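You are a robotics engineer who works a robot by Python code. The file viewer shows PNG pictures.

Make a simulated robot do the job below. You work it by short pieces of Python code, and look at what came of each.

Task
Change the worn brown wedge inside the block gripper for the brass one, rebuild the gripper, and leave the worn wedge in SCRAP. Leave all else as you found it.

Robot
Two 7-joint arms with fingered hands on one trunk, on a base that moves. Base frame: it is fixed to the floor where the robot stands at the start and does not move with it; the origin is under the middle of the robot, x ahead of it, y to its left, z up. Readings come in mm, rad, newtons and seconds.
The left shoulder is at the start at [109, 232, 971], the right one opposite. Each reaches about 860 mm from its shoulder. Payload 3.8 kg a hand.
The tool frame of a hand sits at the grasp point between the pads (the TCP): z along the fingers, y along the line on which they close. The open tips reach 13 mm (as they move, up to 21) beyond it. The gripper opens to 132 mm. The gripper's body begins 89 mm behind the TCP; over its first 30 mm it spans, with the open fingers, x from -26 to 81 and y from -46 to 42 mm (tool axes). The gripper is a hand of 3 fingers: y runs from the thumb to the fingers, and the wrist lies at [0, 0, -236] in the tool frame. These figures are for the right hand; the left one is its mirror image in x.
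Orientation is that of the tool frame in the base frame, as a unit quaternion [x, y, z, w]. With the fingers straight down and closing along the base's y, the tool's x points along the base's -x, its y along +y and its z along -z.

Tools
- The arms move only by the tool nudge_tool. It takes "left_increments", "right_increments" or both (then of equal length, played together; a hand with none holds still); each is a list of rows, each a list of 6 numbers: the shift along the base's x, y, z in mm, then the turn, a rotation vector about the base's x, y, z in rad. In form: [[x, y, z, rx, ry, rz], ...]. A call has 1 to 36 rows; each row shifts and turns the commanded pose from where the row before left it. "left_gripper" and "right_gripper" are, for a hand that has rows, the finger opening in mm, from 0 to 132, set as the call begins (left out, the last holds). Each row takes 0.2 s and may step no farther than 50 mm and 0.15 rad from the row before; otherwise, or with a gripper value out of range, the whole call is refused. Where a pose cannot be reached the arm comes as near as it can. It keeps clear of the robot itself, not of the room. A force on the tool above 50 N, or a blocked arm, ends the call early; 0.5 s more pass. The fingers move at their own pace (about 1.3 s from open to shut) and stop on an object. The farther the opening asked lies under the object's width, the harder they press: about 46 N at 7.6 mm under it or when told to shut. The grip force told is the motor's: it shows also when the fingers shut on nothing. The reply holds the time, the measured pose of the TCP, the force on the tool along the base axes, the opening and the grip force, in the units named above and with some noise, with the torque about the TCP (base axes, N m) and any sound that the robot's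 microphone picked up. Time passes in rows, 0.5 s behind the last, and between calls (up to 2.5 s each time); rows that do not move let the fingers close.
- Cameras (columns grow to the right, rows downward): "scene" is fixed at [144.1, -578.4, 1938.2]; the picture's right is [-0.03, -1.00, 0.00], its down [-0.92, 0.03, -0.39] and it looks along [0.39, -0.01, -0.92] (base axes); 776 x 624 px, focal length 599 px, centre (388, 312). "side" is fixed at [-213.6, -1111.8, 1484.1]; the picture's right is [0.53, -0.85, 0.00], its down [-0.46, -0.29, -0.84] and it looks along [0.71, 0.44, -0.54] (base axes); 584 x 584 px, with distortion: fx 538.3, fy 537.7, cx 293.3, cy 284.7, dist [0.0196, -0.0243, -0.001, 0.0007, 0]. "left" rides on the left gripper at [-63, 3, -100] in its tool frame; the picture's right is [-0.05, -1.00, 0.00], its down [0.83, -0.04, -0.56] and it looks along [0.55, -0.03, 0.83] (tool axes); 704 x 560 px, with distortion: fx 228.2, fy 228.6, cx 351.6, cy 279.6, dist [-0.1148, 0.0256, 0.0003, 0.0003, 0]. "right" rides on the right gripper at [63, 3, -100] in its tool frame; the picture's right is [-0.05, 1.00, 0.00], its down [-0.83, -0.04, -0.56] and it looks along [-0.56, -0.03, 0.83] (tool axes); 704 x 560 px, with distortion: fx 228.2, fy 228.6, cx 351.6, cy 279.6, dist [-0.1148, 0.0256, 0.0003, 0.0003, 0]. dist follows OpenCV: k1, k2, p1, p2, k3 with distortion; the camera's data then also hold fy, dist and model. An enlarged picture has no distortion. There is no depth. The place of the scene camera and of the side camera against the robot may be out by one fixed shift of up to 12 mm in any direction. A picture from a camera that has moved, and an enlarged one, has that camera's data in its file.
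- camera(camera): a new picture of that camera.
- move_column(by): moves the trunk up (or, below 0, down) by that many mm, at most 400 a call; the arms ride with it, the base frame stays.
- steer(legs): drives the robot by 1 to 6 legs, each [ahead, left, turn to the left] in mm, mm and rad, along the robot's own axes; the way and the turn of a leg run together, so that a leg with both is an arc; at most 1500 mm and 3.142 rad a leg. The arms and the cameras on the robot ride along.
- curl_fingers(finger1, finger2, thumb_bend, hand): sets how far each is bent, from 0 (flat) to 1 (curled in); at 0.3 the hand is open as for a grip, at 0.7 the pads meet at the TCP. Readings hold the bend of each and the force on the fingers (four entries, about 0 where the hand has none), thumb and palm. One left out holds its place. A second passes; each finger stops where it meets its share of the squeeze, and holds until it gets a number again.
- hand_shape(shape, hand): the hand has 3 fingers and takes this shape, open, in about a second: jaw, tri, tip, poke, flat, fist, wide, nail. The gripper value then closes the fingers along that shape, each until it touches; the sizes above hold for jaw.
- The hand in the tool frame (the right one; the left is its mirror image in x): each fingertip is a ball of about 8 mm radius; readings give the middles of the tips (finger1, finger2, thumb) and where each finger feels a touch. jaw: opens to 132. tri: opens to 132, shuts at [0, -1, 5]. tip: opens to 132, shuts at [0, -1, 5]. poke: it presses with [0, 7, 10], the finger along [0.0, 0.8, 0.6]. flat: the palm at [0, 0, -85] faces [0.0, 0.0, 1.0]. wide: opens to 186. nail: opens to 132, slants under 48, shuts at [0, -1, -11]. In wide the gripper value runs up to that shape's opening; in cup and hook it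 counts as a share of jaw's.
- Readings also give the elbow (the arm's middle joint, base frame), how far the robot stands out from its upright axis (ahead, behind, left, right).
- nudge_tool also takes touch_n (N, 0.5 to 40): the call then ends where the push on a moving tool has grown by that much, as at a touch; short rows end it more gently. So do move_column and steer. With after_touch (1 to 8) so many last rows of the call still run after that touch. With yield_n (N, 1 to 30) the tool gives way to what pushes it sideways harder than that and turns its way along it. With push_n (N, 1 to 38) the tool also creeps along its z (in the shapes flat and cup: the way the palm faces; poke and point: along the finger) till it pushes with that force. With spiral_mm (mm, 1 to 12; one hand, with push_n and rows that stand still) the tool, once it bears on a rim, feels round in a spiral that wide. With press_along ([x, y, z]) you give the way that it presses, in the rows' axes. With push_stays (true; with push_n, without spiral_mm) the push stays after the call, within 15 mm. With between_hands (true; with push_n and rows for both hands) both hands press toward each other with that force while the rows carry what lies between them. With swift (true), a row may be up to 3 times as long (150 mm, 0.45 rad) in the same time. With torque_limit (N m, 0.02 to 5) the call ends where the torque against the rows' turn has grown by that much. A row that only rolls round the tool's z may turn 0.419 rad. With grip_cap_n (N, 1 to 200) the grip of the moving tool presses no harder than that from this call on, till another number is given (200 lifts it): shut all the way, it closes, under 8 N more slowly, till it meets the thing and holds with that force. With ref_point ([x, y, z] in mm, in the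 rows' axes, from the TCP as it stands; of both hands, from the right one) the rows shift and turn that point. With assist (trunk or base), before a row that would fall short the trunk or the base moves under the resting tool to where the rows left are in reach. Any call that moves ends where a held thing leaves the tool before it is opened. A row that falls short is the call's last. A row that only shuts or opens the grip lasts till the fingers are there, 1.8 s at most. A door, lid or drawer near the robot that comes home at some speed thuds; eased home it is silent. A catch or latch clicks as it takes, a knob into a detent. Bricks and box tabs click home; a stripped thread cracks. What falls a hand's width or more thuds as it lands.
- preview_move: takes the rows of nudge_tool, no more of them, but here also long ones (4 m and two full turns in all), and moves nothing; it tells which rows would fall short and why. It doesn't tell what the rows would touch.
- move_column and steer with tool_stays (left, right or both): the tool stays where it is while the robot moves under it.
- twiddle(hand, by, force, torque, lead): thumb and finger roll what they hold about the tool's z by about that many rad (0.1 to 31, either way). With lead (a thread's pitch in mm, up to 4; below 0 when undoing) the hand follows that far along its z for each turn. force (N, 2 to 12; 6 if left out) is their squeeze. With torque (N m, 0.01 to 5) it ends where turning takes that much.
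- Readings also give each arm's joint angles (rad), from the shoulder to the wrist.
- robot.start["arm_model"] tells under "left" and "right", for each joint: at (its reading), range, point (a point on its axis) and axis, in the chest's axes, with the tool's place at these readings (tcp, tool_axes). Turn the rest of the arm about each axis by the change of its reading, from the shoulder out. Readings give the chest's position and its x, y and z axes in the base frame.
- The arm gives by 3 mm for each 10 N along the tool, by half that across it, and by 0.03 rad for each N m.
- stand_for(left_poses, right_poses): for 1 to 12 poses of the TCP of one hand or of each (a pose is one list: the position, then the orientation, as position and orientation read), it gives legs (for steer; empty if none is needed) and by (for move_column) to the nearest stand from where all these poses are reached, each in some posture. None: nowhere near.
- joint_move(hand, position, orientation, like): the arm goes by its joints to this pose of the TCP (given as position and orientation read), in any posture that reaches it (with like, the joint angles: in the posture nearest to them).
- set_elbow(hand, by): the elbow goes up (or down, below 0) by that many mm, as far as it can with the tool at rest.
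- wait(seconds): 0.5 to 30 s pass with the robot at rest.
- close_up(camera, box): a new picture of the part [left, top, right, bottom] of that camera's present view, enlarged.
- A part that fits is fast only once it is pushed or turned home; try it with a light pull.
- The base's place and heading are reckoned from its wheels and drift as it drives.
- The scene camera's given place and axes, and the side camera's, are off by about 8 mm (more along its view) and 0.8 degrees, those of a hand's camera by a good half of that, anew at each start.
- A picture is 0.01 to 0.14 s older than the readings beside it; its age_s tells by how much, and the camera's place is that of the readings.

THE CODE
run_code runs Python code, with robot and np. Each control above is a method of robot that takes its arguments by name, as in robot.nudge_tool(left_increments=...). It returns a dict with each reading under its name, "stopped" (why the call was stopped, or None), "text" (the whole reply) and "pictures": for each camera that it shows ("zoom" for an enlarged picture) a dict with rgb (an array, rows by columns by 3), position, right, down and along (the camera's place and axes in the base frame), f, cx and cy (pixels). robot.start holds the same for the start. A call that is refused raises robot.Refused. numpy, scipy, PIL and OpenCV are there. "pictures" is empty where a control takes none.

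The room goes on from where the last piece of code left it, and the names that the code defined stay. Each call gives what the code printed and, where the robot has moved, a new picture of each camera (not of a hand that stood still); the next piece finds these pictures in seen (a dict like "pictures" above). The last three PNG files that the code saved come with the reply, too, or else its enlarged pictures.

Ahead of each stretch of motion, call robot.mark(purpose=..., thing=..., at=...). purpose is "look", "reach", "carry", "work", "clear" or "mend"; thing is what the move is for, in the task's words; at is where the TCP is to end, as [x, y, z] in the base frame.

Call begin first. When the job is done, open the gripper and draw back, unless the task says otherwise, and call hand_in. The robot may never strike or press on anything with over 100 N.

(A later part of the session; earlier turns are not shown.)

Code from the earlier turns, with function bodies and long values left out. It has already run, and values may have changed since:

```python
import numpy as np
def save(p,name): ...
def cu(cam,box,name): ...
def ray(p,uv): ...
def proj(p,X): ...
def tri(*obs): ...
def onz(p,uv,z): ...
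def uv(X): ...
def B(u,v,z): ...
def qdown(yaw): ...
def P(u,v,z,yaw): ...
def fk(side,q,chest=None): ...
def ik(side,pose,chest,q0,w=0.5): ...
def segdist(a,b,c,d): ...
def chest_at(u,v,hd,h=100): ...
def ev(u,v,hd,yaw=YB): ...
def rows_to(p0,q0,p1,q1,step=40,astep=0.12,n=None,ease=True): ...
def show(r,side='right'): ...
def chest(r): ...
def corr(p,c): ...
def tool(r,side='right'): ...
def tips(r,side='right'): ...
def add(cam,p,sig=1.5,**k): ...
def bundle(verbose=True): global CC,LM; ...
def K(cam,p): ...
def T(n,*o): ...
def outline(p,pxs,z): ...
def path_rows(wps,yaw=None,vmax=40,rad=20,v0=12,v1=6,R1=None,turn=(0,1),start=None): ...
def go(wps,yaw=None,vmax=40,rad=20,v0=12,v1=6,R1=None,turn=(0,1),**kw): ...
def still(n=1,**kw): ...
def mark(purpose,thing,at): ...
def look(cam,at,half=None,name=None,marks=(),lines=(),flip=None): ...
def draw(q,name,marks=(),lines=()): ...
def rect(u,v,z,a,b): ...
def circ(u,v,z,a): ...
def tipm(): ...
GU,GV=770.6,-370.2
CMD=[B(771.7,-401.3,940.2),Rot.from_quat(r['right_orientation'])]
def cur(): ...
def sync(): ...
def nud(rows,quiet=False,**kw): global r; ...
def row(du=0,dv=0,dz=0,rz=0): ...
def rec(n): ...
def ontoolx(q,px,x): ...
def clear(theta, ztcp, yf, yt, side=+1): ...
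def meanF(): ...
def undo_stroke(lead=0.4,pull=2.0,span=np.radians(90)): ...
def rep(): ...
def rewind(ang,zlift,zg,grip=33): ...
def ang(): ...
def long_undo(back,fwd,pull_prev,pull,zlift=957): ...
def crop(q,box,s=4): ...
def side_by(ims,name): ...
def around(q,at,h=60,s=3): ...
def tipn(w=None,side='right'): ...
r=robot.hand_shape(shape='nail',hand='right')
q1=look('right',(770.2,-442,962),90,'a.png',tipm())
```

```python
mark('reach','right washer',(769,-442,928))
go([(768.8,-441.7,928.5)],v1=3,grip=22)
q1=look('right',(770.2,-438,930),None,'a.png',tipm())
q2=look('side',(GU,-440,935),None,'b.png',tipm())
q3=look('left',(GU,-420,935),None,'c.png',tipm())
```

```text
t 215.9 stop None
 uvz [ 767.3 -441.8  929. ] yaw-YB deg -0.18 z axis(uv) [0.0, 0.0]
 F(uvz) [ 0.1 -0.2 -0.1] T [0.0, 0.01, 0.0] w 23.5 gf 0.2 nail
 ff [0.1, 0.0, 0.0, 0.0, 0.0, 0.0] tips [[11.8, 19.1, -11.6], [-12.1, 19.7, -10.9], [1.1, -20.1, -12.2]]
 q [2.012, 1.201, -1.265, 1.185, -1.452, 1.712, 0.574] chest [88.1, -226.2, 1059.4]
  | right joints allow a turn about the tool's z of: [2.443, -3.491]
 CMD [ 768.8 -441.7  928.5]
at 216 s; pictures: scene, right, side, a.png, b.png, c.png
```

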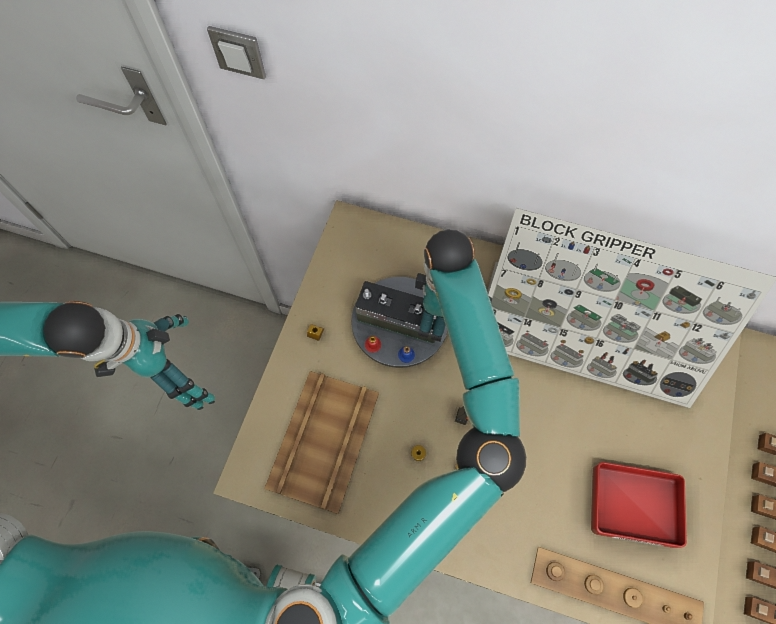

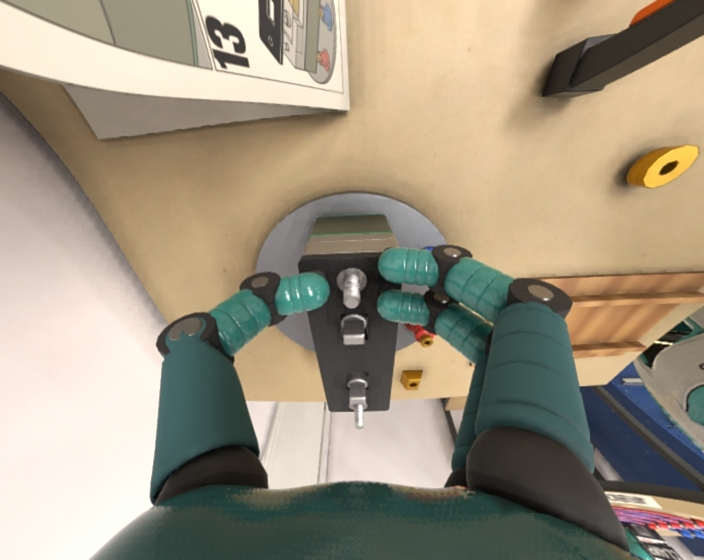

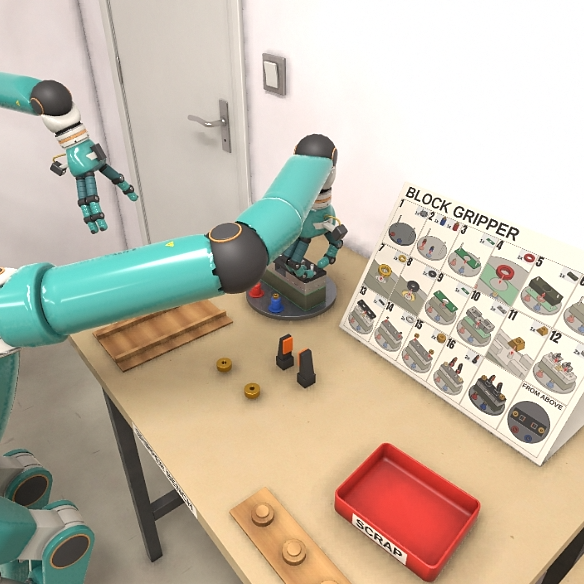

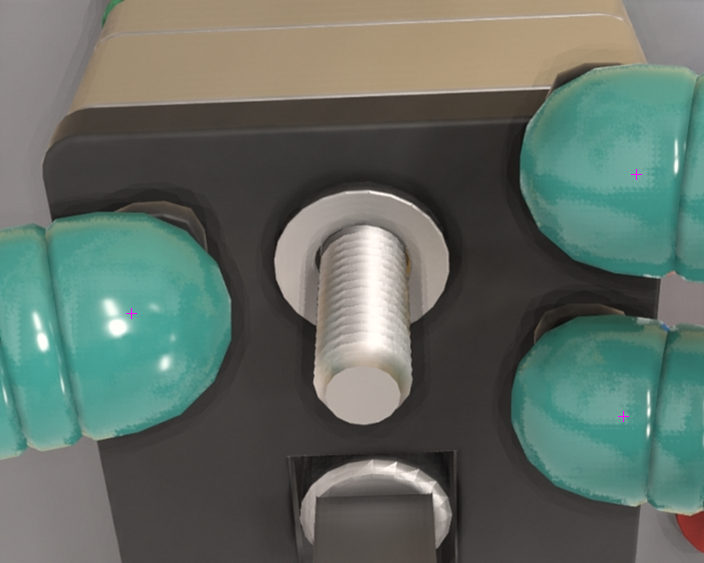

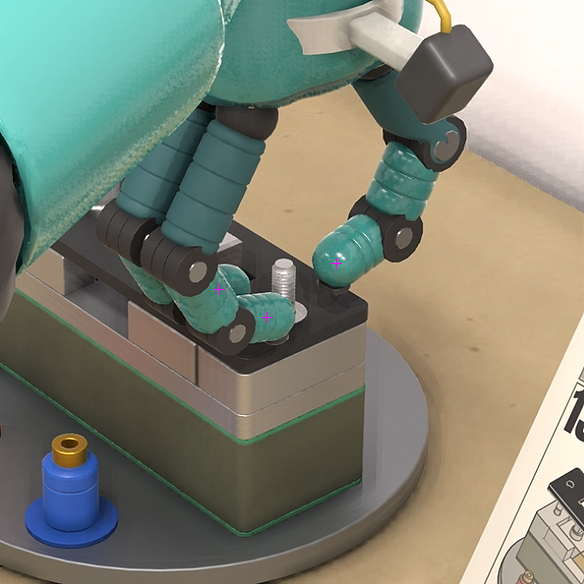

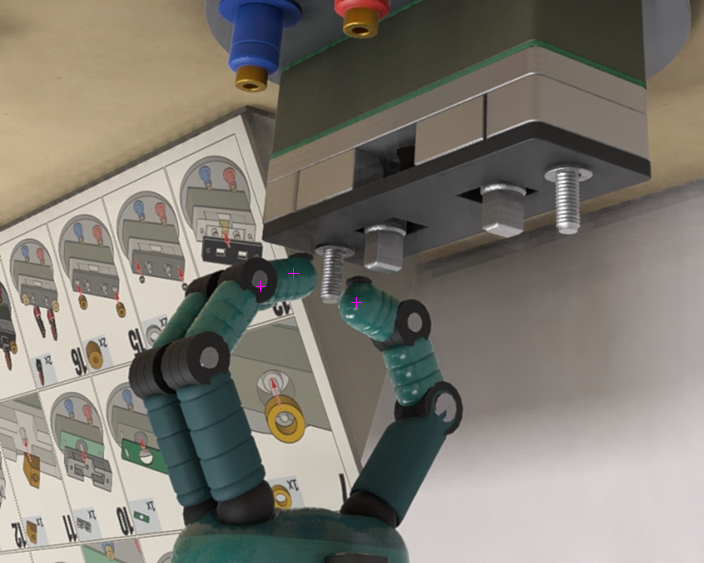

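```python
def intool(q,px,zt):
    p,R=tool(r);o,d=ray(q,px);o=R.T@(o-p);d=R.T@d;return o+d*(zt-o[2])/d[2]
for zt in (2.5,3.5):
    print('washer',[intool(q1,px,zt) for px in [(274,265),(450,262),(360,190)]])
print('stud top',intool(q1,(362,395),-15.2), 'size',np.linalg.norm(intool(q1,(326,395),-15.2)-intool(q1,(400,395),-15.2)))
print('thumb nail',[intool(q1,px,-3.2) for px in [(120,209),(160,201),(190,210),(203,226),(207,247)]])
print('f2 nail',[intool(q1,px,-3.2) for px in [(625,309),(585,304),(550,311),(537,326),(535,342)]])
print('f1 nail',[intool(q1,px,-3.2) for px in [(622,65),(585,63),(560,72),(551,92)]])
X,e=tri((q1,(362,395)),(q2,(283,263)),(q3,(331,300)));p,R=tool(r);print(uv(X),e,R.T@(X-p))
```

```text
washer [array([ -4.4, -10.2,   2.5]), array([-4.7,  5.7,  2.5]), array([ 3.1, -2. ,  2.5])]
washer [array([ -5.1, -10.3,   3.5]), array([-5.4,  5.8,  3.5]), array([ 2.5, -2.1,  3.5])]
stud top [ -5.4  -2.1 -15.2] size 5.891140594610078
thumb nail [array([  5.4, -21.9,  -3.2]), array([  6.1, -18.4,  -3.2]), array([  5.1, -16. ,  -3.2]), array([  3.5, -15.1,  -3.2]), array([  1.4, -15. ,  -3.2])]
f2 nail [array([-6.5, 20.7, -3.2]), array([-5.8, 17.2, -3.2]), array([-6.4, 14.1, -3.2]), array([-8. , 13.1, -3.2]), array([-9.8, 12.9, -3.2])]
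f1 nail [array([16.8, 19. , -3.2]), array([17.1, 16.1, -3.2]), array([16.4, 14.2, -3.2]), array([14.7, 13.6, -3.2])]
[ 769.7 -436.2  944.6] [0.5, 0.2, 0.3] [ -5.6  -2.4 -15.6]
at 216 s; pictures: none, as the robot has not moved
```

```python
mark('work','right washer',(770,-442.2,923))
nud([row(1.2,-0.5,-3)],quiet=True);rep()
nud([row()]*5,push_n=3)
q1=look('right',(770.2,-438,930),None,'a.png')
nud([row()]*4,push_n=3,grip=7,grip_cap_n=5)
q1=look('right',(770.2,-438,930),None,'b.png')
q3=look('left',(GU,-420,935),None,'c.png')
```

```text
216.4 [ 768.8 -443.4  924.3] cmd [ 770.  -442.2  925.5] F [ 0.2 -0.3  0.4] T [0.02, -0.03, 0.02] w 21.3 0.1 [] None
t 217.7 stop None
 uvz [ 769.5 -443.   921. ] yaw-YB deg -0.18 z axis(uv) [-0.0016, 0.0012]
 F(uvz) [0.2 0.5 1.7] T [0.01, -0.02, -0.01] w 21.5 gf 0.1 nail
 ff [0.1, 1.1, 0.1, 0.0, 1.1, 0.0] tips [[12.6, 18.7, -9.7], [-12.4, 17.5, -10.6], [0.2, -20.6, -12.0]]
 q [1.997, 1.197, -1.267, 1.183, -1.456, 1.695, 0.571] chest [87.9, -226.1, 1059.4]
  | left_mean force: [-0.06, 0.21, -0.14]
  | right_mean force: [0.08, -0.04, 0.4]
  | right_touch: [-, [-11.5, 14.0, -3.1], [-0.9, -15.3, -3.3]]
  | right joints allow a turn about the tool's z of: [2.443, -3.491]
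 CMD [ 769.5 -443.   921. ]
t 219.0 stop None
 uvz [ 769.7 -442.9  920.1] yaw-YB deg -0.18 z axis(uv) [-0.0016, 0.0012]
 F(uvz) [ 0.3 -1.7  1.9] T [0.0, 0.01, 0.0] w 8.2 gf 5.0 nail
 ff [0.1, 0.0, 0.0, 0.1, 0.0, 0.1] tips [[12.2, 10.2, -12.5], [-12.5, 10.6, -12.1], [0.3, -12.6, -13.1]]
 q [1.995, 1.199, -1.267, 1.185, -1.456, 1.695, 0.571] chest [87.9, -226.1, 1059.4]
  | left_mean force: [-0.13, 0.08, 0.12]
  | right_mean force: [-0.35, -0.57, 2.18]
  | right joints allow a turn about the tool's z of: [2.443, -3.491]
 CMD [ 769.7 -442.9  920.1]
at 219 s; pictures: scene, right, side, a.png, b.png, c.png
```

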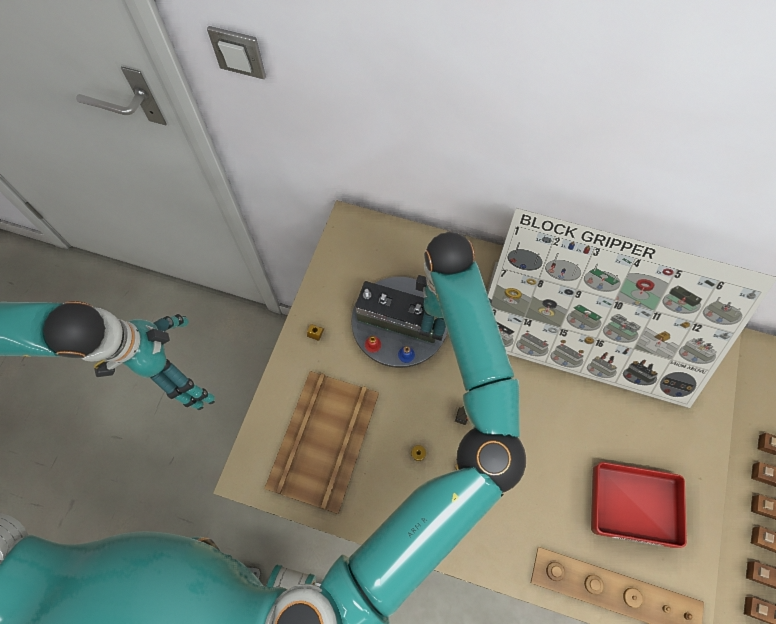

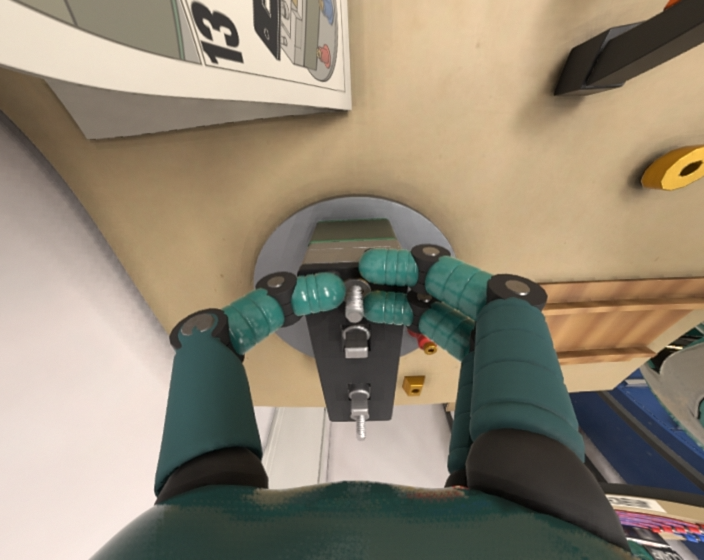

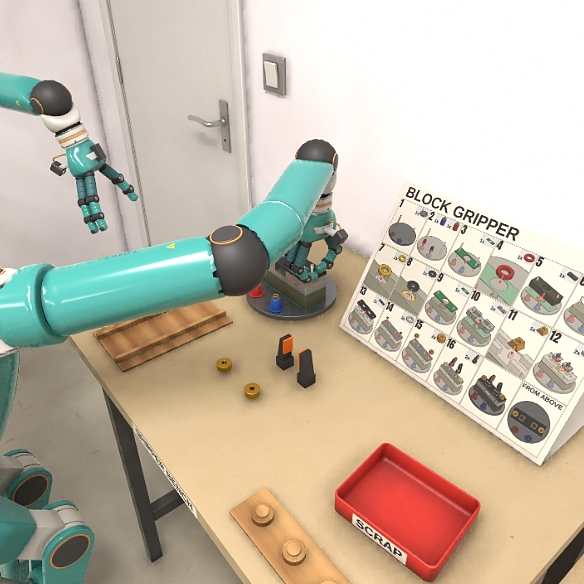

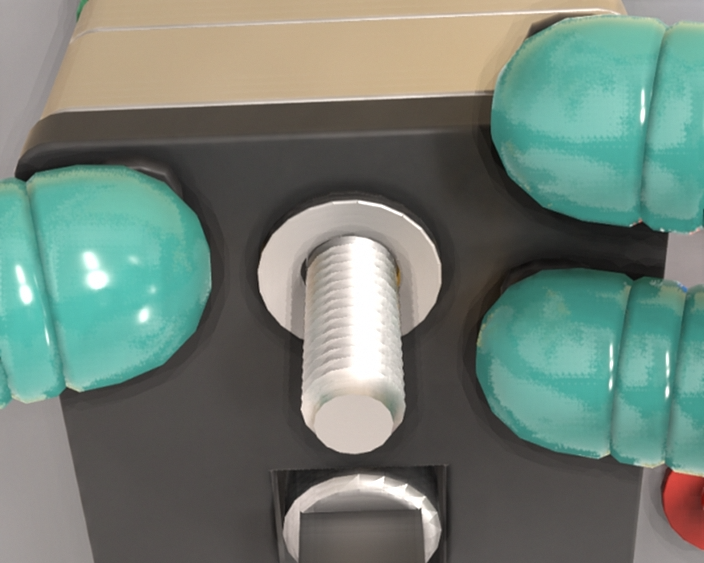

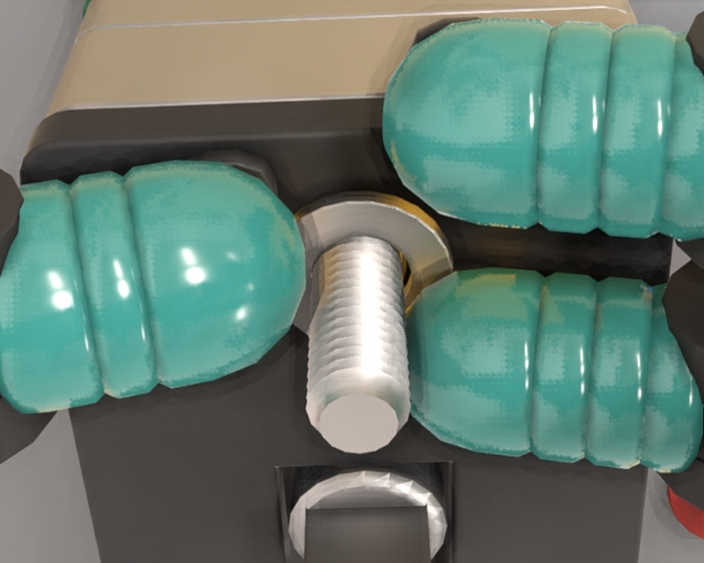

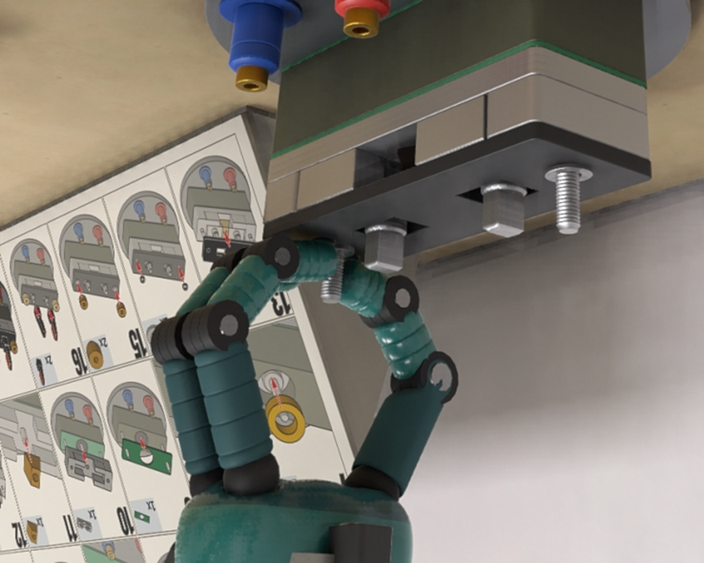

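```python
nud([row(dz=3)]*2+[row()],touch_n=8)
q1=look('right',(770.2,-438,934),None,'a.png')
q2=look('side',(GU,-440,935),None,'b.png')
q3=look('left',(GU,-420,935),None,'c.png')
```

```text
t 220.1 stop None
 uvz [ 770.2 -442.6  924.4] yaw-YB deg -0.18 z axis(uv) [0.0, 0.0]
 F(uvz) [-0.7  0.7  0. ] T [0.02, 0.02, -0.01] w 6.1 gf 1.3 nail
 ff [0.0, 0.2, 0.0, 0.1, 0.1, 0.0] tips [[12.4, 9.4, -10.5], [-12.9, 11.1, -11.3], [0.4, -11.9, -11.6]]
 q [2.004, 1.194, -1.265, 1.175, -1.457, 1.705, 0.567] chest [88.2, -226.2, 1059.4]
  | right joints allow a turn about the tool's z of: [2.443, -3.491]
 CMD [ 769.7 -442.9  926.1]
at 220 s; pictures: scene, right, side, a.png, b.png, c.png
```

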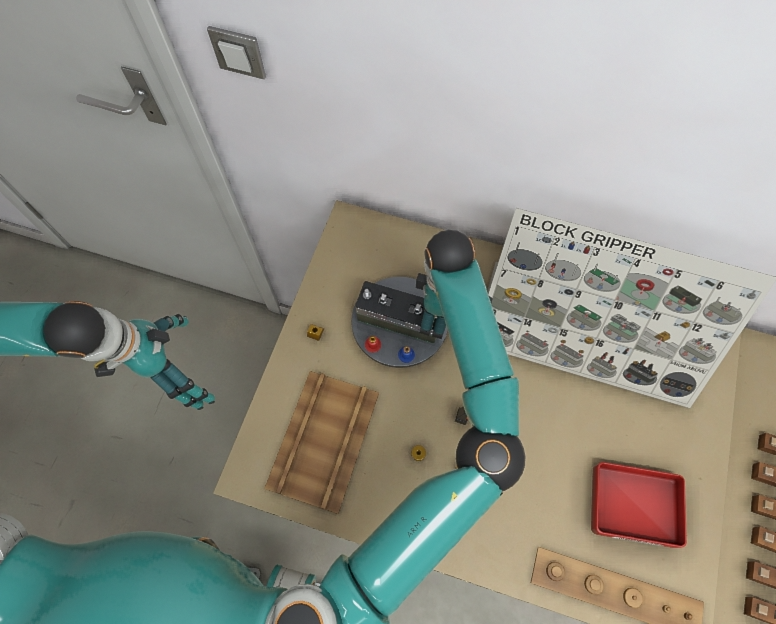

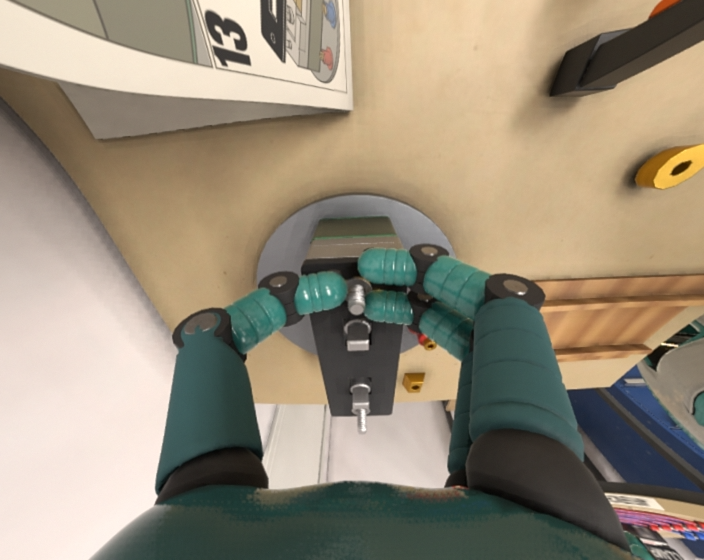

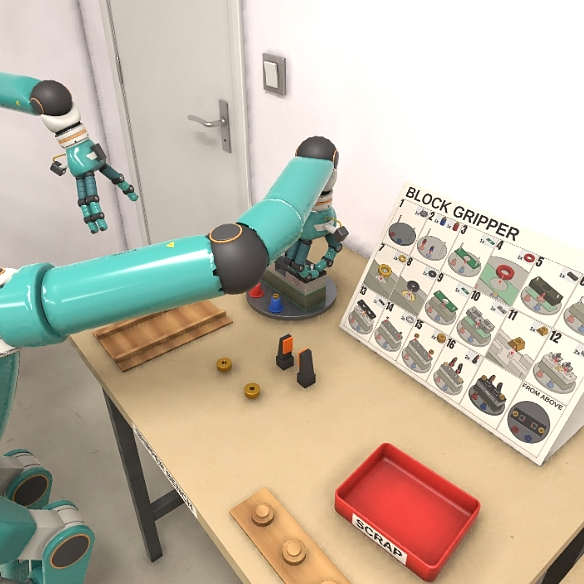

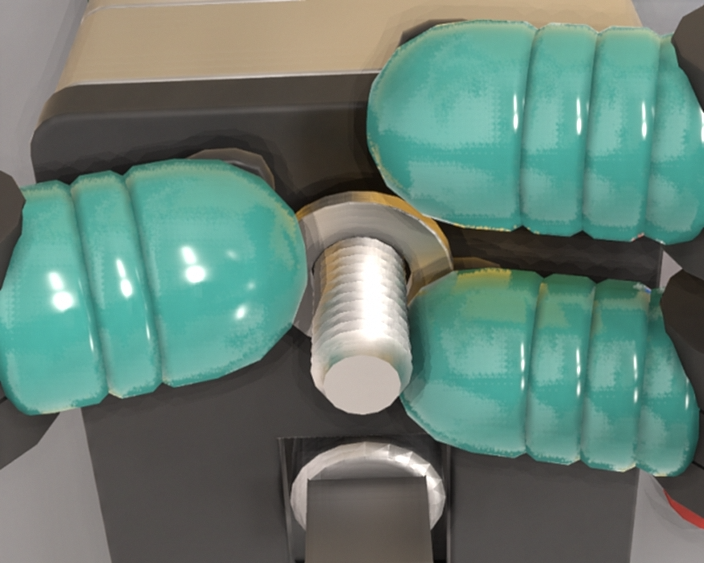

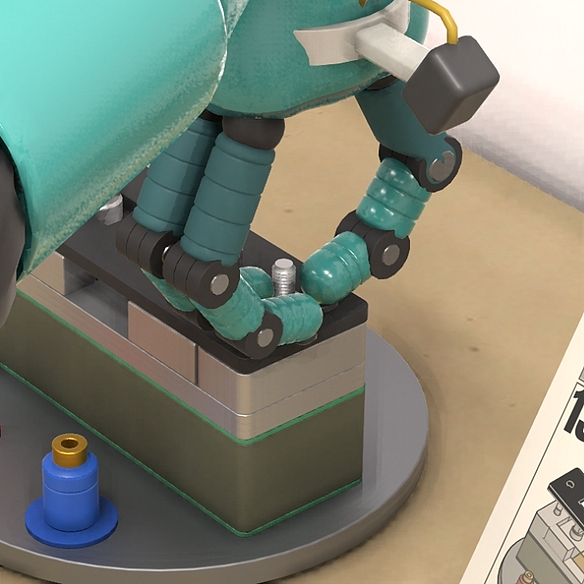

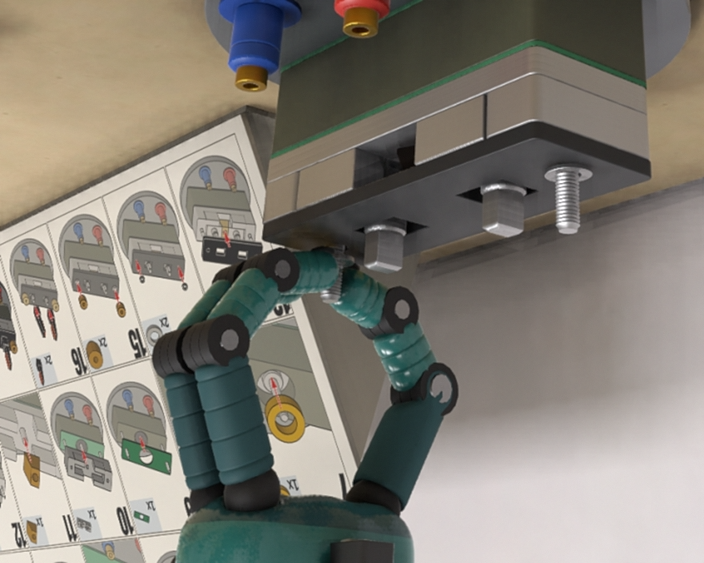

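```python
mark('carry','right washer',(769.7,-442.9,950))
nud([row(dz=4)]*6,touch_n=8)
q1=look('right',(770.2,-438,955),None,'a.png')
q2=look('side',(GU,-440,945),None,'b.png')
q3=look('left',(GU,-420,945),None,'c.png')
```

```text
t 221.3 stop stopped in row 4 (right hand): the held thing left the tool; the commanded pose is now the measured one
 uvz [ 770.1 -442.9  933.8] yaw-YB deg -0.18 z axis(uv) [0.0, 0.0]
 F(uvz) [-0.4 -0.3 -0.4] T [-0.01, 0.03, -0.02] w 6.8 gf 0.1 nail
 ff [0.1, 0.4, 0.0, 0.0, 0.0, 0.0] tips [[12.5, 11.5, -11.2], [-11.6, 11.8, -10.3], [0.3, -13.4, -11.3]]
 q [2.019, 1.192, -1.26, 1.162, -1.456, 1.724, 0.562] chest [88.2, -226.3, 1059.4]
  | right_touch: [-, [-9.5, 6.7, -5.0], -]
  | right joints allow a turn about the tool's z of: [2.443, -3.491]
  | stopped in row 4 (right hand): the held thing left the tool; the commanded pose is now the measured one
 CMD [ 770.1 -442.9  933.8]
at 222 s; pictures: scene, right, side, a.png, b.png, c.png
```

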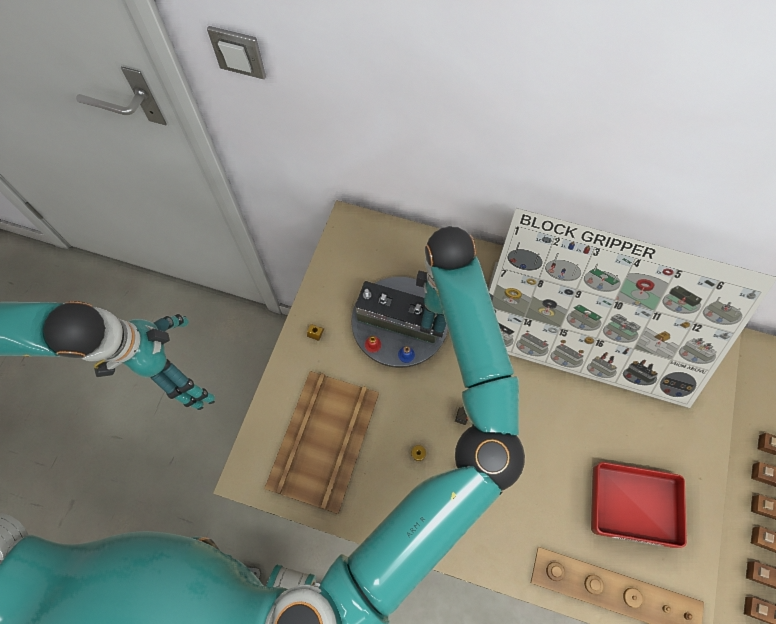

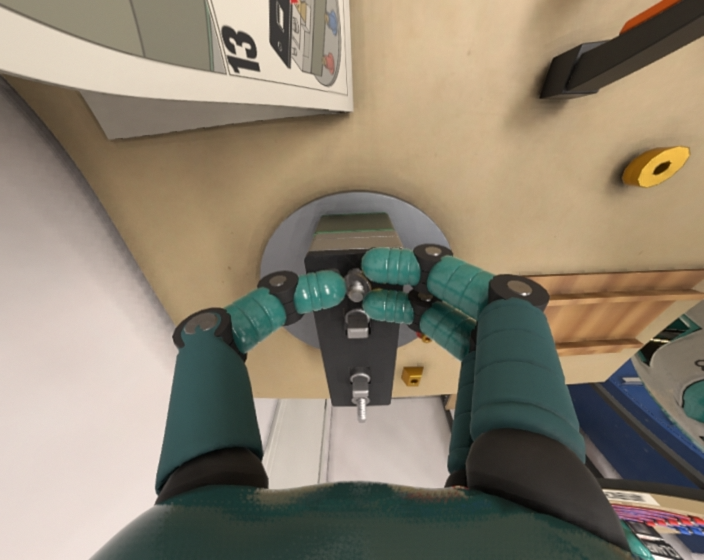

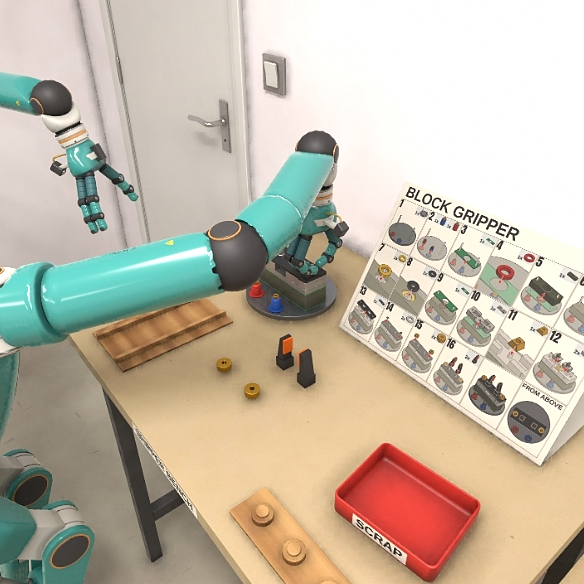

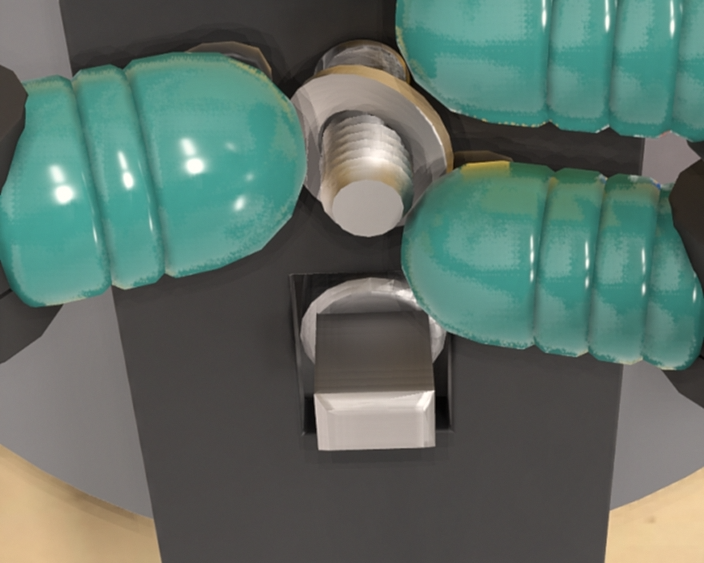

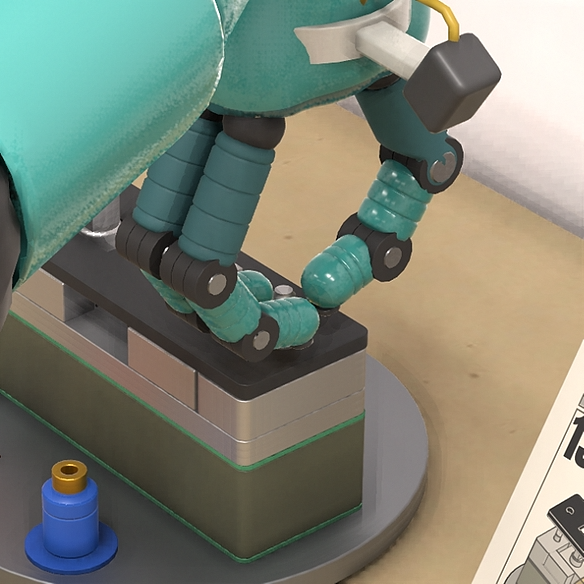

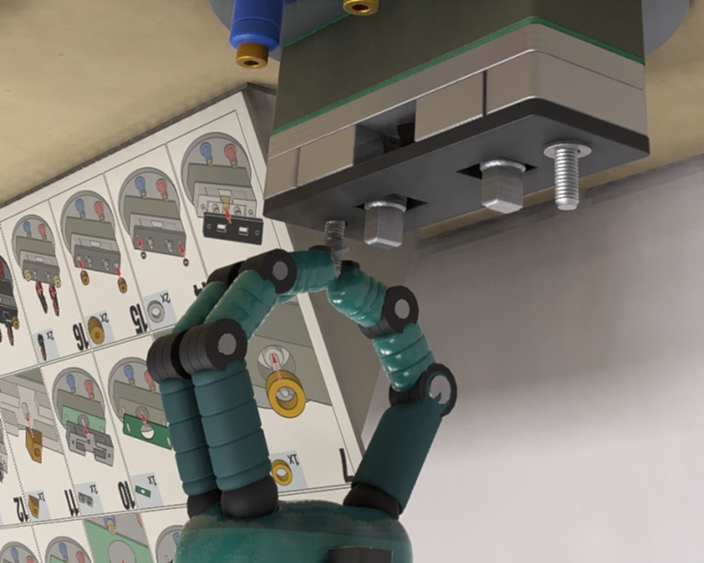

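```python
mark('mend','right washer',(770,-442.9,921))
nud([row(),row(dz=-5),row(dz=-5)],grip=21,quiet=True);rep()
nud([row()]*6,push_n=3)
q1=look('right',(770.2,-438,930),None,'a.png')
print('stud',intool(q1,(352,420),-23.5))
```

```text
223.0 [ 769.1 -441.6  922.3] cmd [ 770.1 -442.9  923.8] F [ 0.1  0.3 -0.2] T [-0.02, 0.01, -0.02] w 19.6 0.0 [] None
t 224.4 stop None
 uvz [ 770.8 -443.5  920.7] yaw-YB deg -0.18 z axis(uv) [-0.0016, 0.0012]
 F(uvz) [-0.2 -0.5  3.4] T [0.04, 0.02, 0.01] w 20.1 gf 0.1 nail
 ff [0.0, 0.6, 0.1, 0.0, 0.7, 0.0] tips [[11.1, 19.4, -11.2], [-11.8, 18.5, -10.7], [-0.5, -19.9, -12.4]]
 q [1.995, 1.196, -1.262, 1.18, -1.459, 1.698, 0.569] chest [87.9, -226.1, 1059.4]
  | left_mean force: [-0.02, -0.47, -0.11]
  | right_mean force: [-0.09, 0.0, 1.83]
  | right_touch: [-, [-12.7, 14.0, -2.7], [-0.3, -15.2, -3.4]]
  | right joints allow a turn about the tool's z of: [2.443, -3.491]
 CMD [ 770.8 -443.5  920.7]
stud [ -8.1   0.5 -23.5]
at 225 s; pictures: scene, right, side, a.png
```

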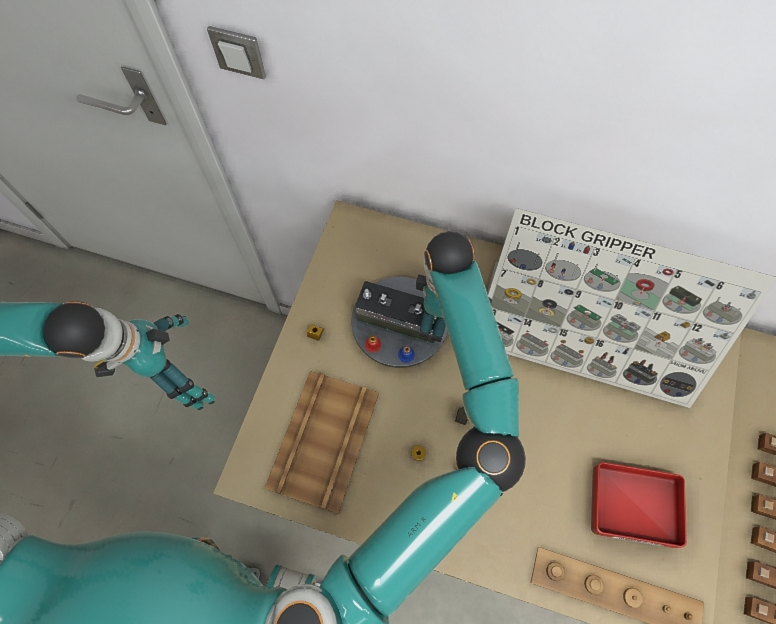

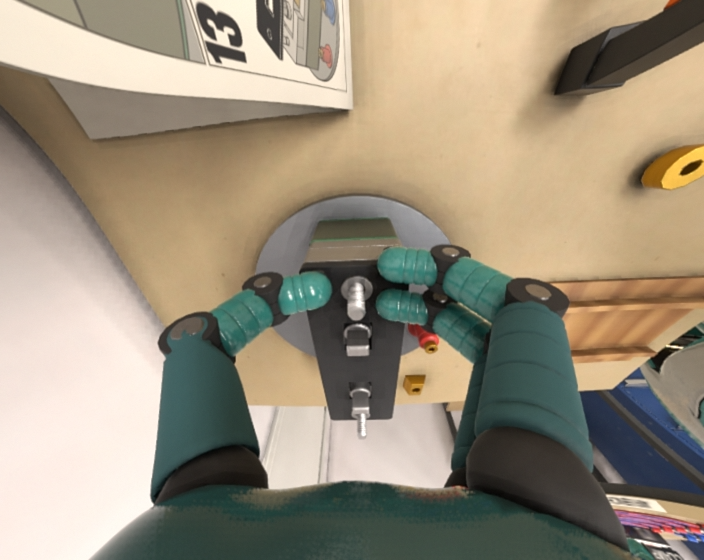

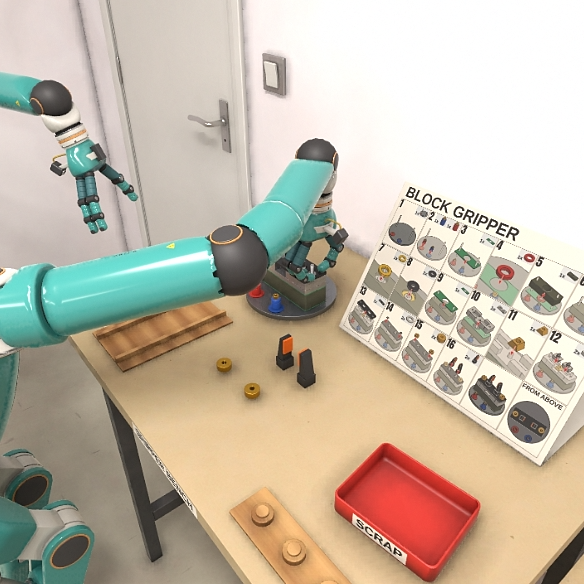

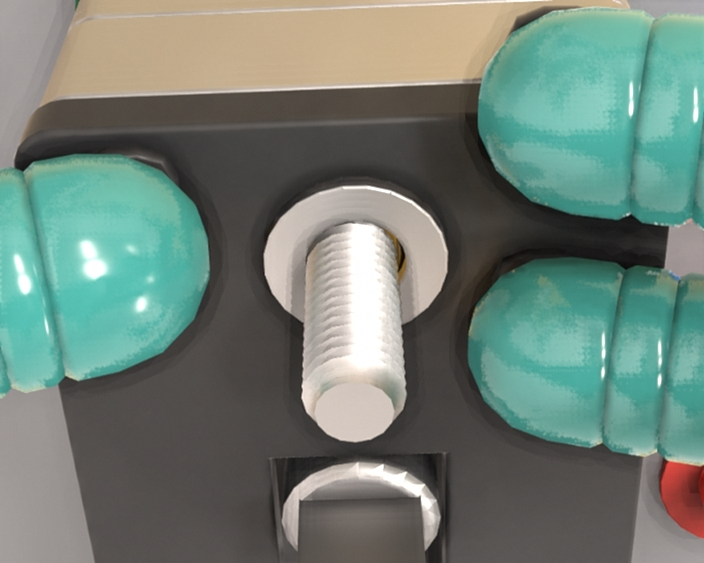

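```python
print('washer',intool(q1,(355,256),-4.6),'stud',intool(q1,(354,412),-23.3))
mark('work','right washer',(770.5,-443,921))
nud([row()]*7,push_n=3,grip=0,grip_cap_n=5)
q1=look('right',(770.2,-438,930),None,'a.png')
q3=look('left',(GU,-420,935),None,'c.png')
```

```text
washer [-6.4  1.  -4.6] stud [ -7.5   0.7 -23.3]
t 226.4 stop None
 uvz [ 768.5 -442.7  919.8] yaw-YB deg -0.08 z axis(uv) [-0.0016, 0.0012]
 F(uvz) [-3.3 -0.1  5.1] T [0.05, 0.03, 0.06] w 1.1 gf 4.3 nail
 ff [0.0, 0.6, 0.0, 0.0, 0.2, 0.0] tips [[12.0, 4.6, -10.7], [-12.1, 8.9, -10.4], [0.0, -10.6, -11.7]]
 q [1.995, 1.196, -1.26, 1.18, -1.457, 1.7, 0.567] chest [86.2, -225.1, 1059.4]
  | left_mean force: [-0.08, -0.14, 0.08]
  | right_mean force: [-0.91, 0.22, 2.96]
  | right_touch: [-, [-7.8, 3.4, -9.7], -]
  | right joints allow a turn about the tool's z of: [2.443, -3.491]
 CMD [ 768.5 -442.7  919.8]
at 226 s; pictures: scene, right, side, a.png, c.png
```

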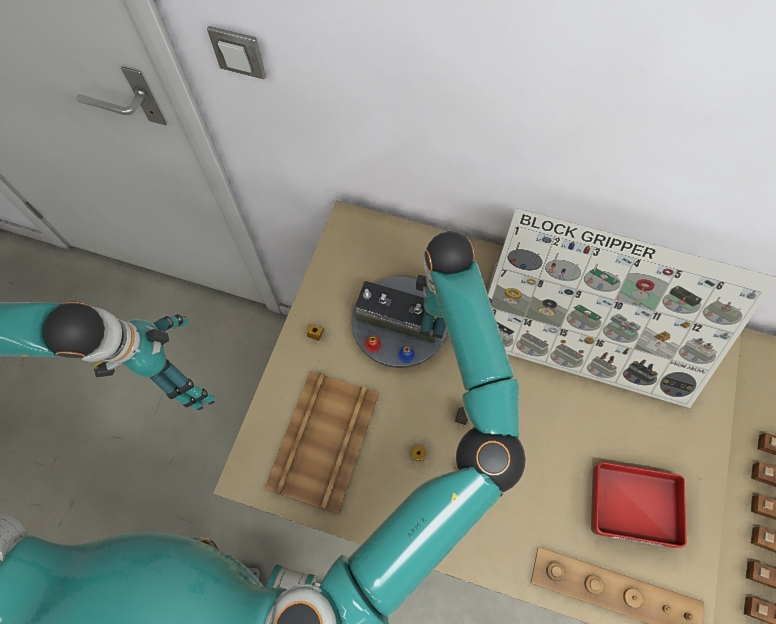

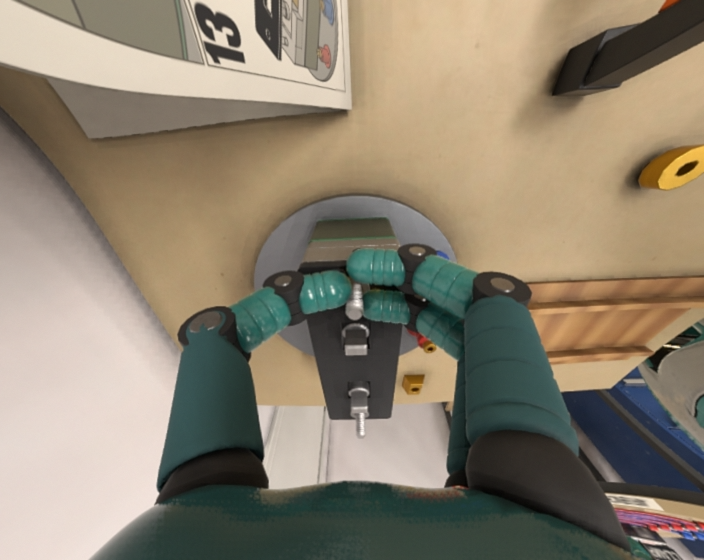

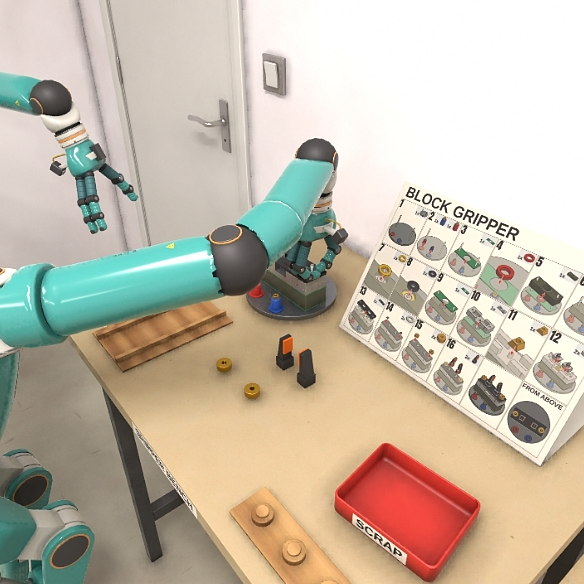

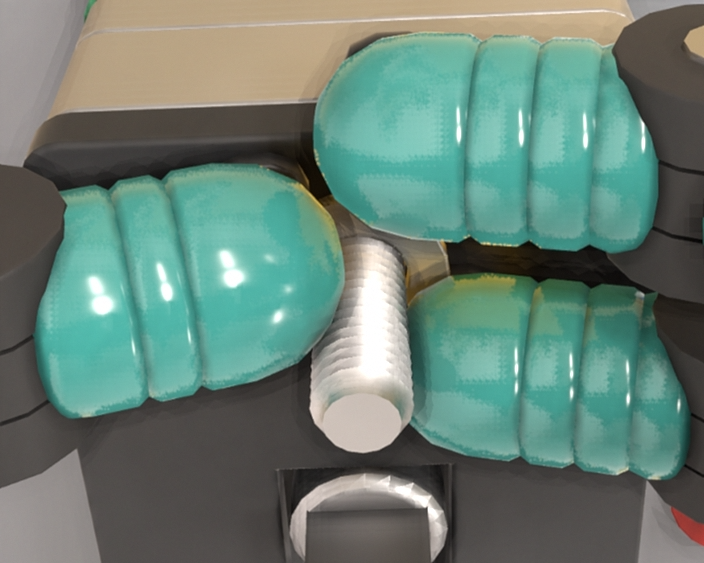

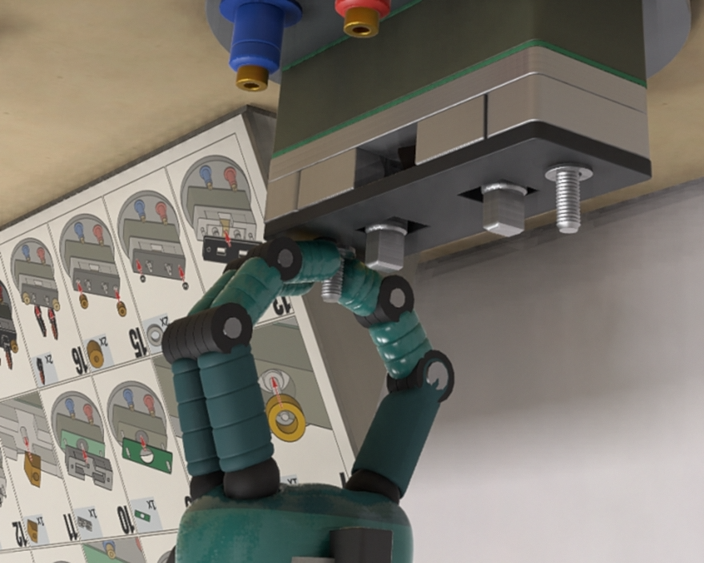

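```python
nud([row(dz=3)]*4,touch_n=10)
q1=look('right',(770.2,-438,938),None,'a.png')
q2=look('side',(GU,-440,935),None,'b.png')
q3=look('left',(GU,-420,935),None,'c.png')
```

```text
t 227.7 stop None
 uvz [ 770.4 -442.3  930.8] yaw-YB deg -0.18 z axis(uv) [0.0005, -0.0028]
 F(uvz) [-1.2  0.  -0.1] T [-0.01, 0.02, -0.01] w 0.3 gf 4.8 nail
 ff [0.0, 1.9, 0.0, 0.0, 1.7, 0.0] tips [[11.5, 4.0, -11.4], [-12.0, 10.1, -11.1], [0.2, -8.5, -12.7]]
 q [2.012, 1.196, -1.257, 1.169, -1.457, 1.719, 0.565] chest [86.9, -225.8, 1058.8]
  | right_touch: [-, [-8.8, 4.5, -10.1], [-5.2, -2.3, -8.7]]
  | right joints allow a turn about the tool's z of: [2.443, -3.491]
 CMD [ 768.5 -442.7  931.8]
at 228 s; pictures: scene, right, side, a.png, b.png, c.png
```

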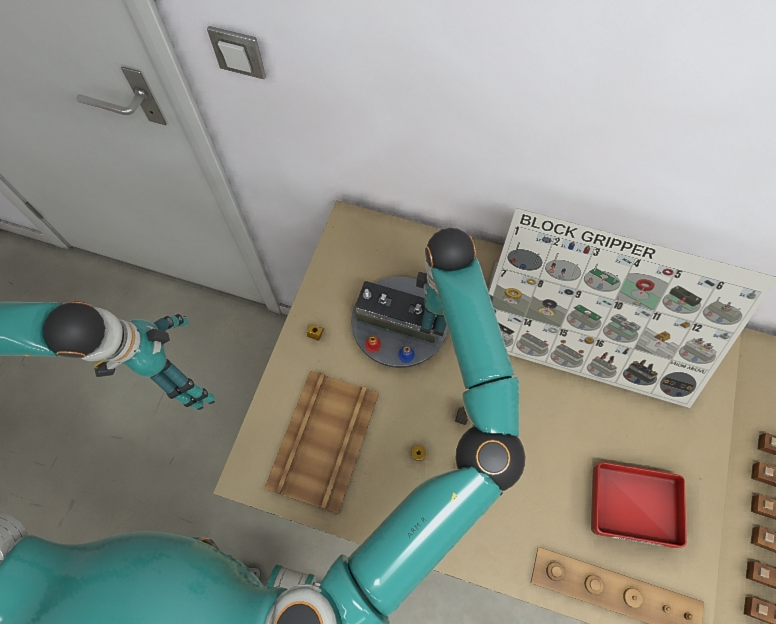

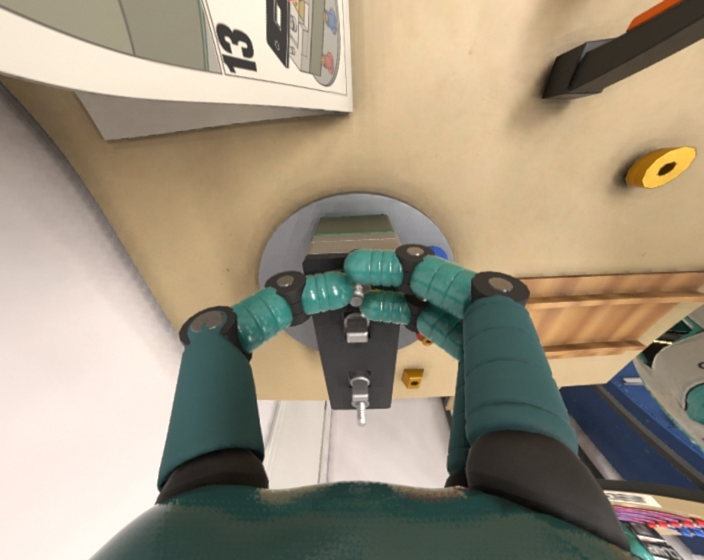

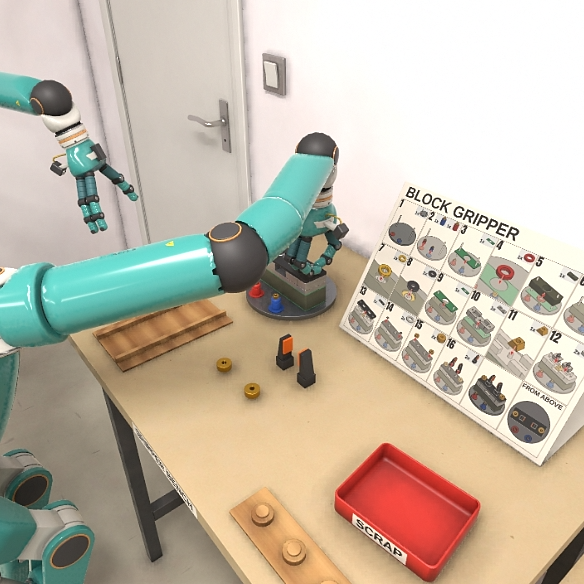

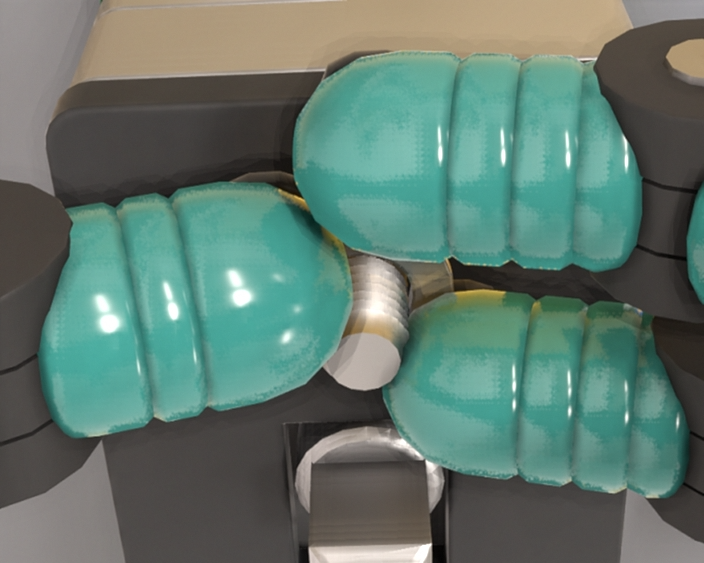

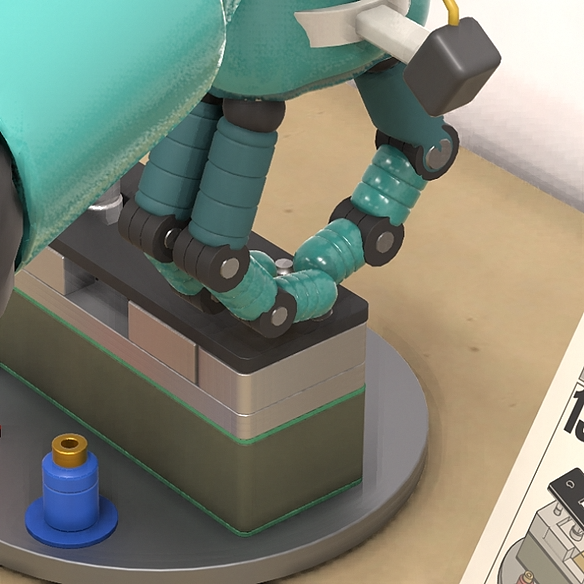

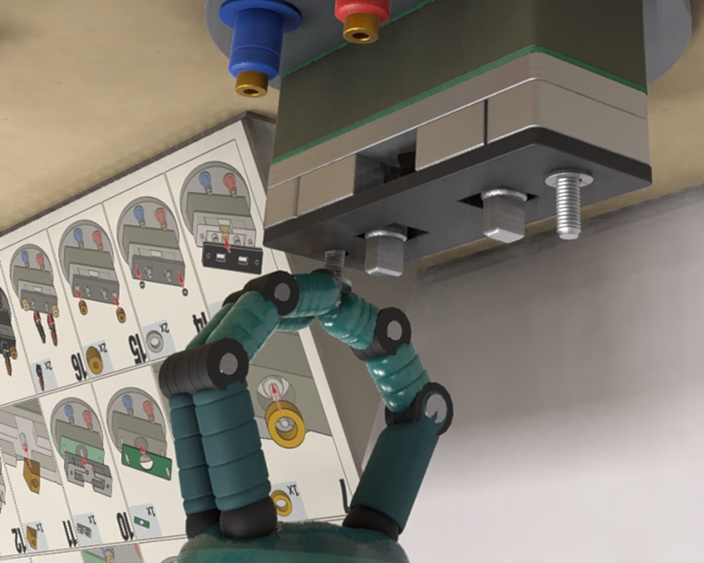

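```python
mark('carry','right washer',(769.5,-442.5,956))
nud([row(0.5,0,3),row(0.5,0,3)]+[row(dz=3)]*3+[row(dz=5)]*2,touch_n=10)
q1=look('right',(770.2,-438,960),None,'a.png')
q2=look('side',(GU,-440,945),None,'b.png')
q3=look('left',(GU,-420,945),None,'c.png')
```

```text
t 229.5 stop None
 uvz [ 772.3 -442.   956.1] yaw-YB deg -0.18 z axis(uv) [0.0005, -0.0028]
 F(uvz) [ 0.  -0.3  0.2] T [-0.02, -0.04, 0.0] w 0.0 gf 3.1 nail
 ff [0.1, 4.4, 0.0, 0.1, 4.8, 0.1] tips [[11.9, 3.0, -12.7], [-12.3, 9.0, -10.9], [-0.2, -8.7, -12.0]]
 q [2.058, 1.182, -1.25, 1.126, -1.457, 1.772, 0.548] chest [86.8, -225.8, 1058.8]
  | right_touch: [-, [-9.5, 6.4, -4.1], [-1.8, -3.8, -5.5]]
  | right joints allow a turn about the tool's z of: [2.443, -3.491]
 CMD [ 769.5 -442.7  956.8]
at 230 s; pictures: scene, right, side, a.png, b.png, c.png
```

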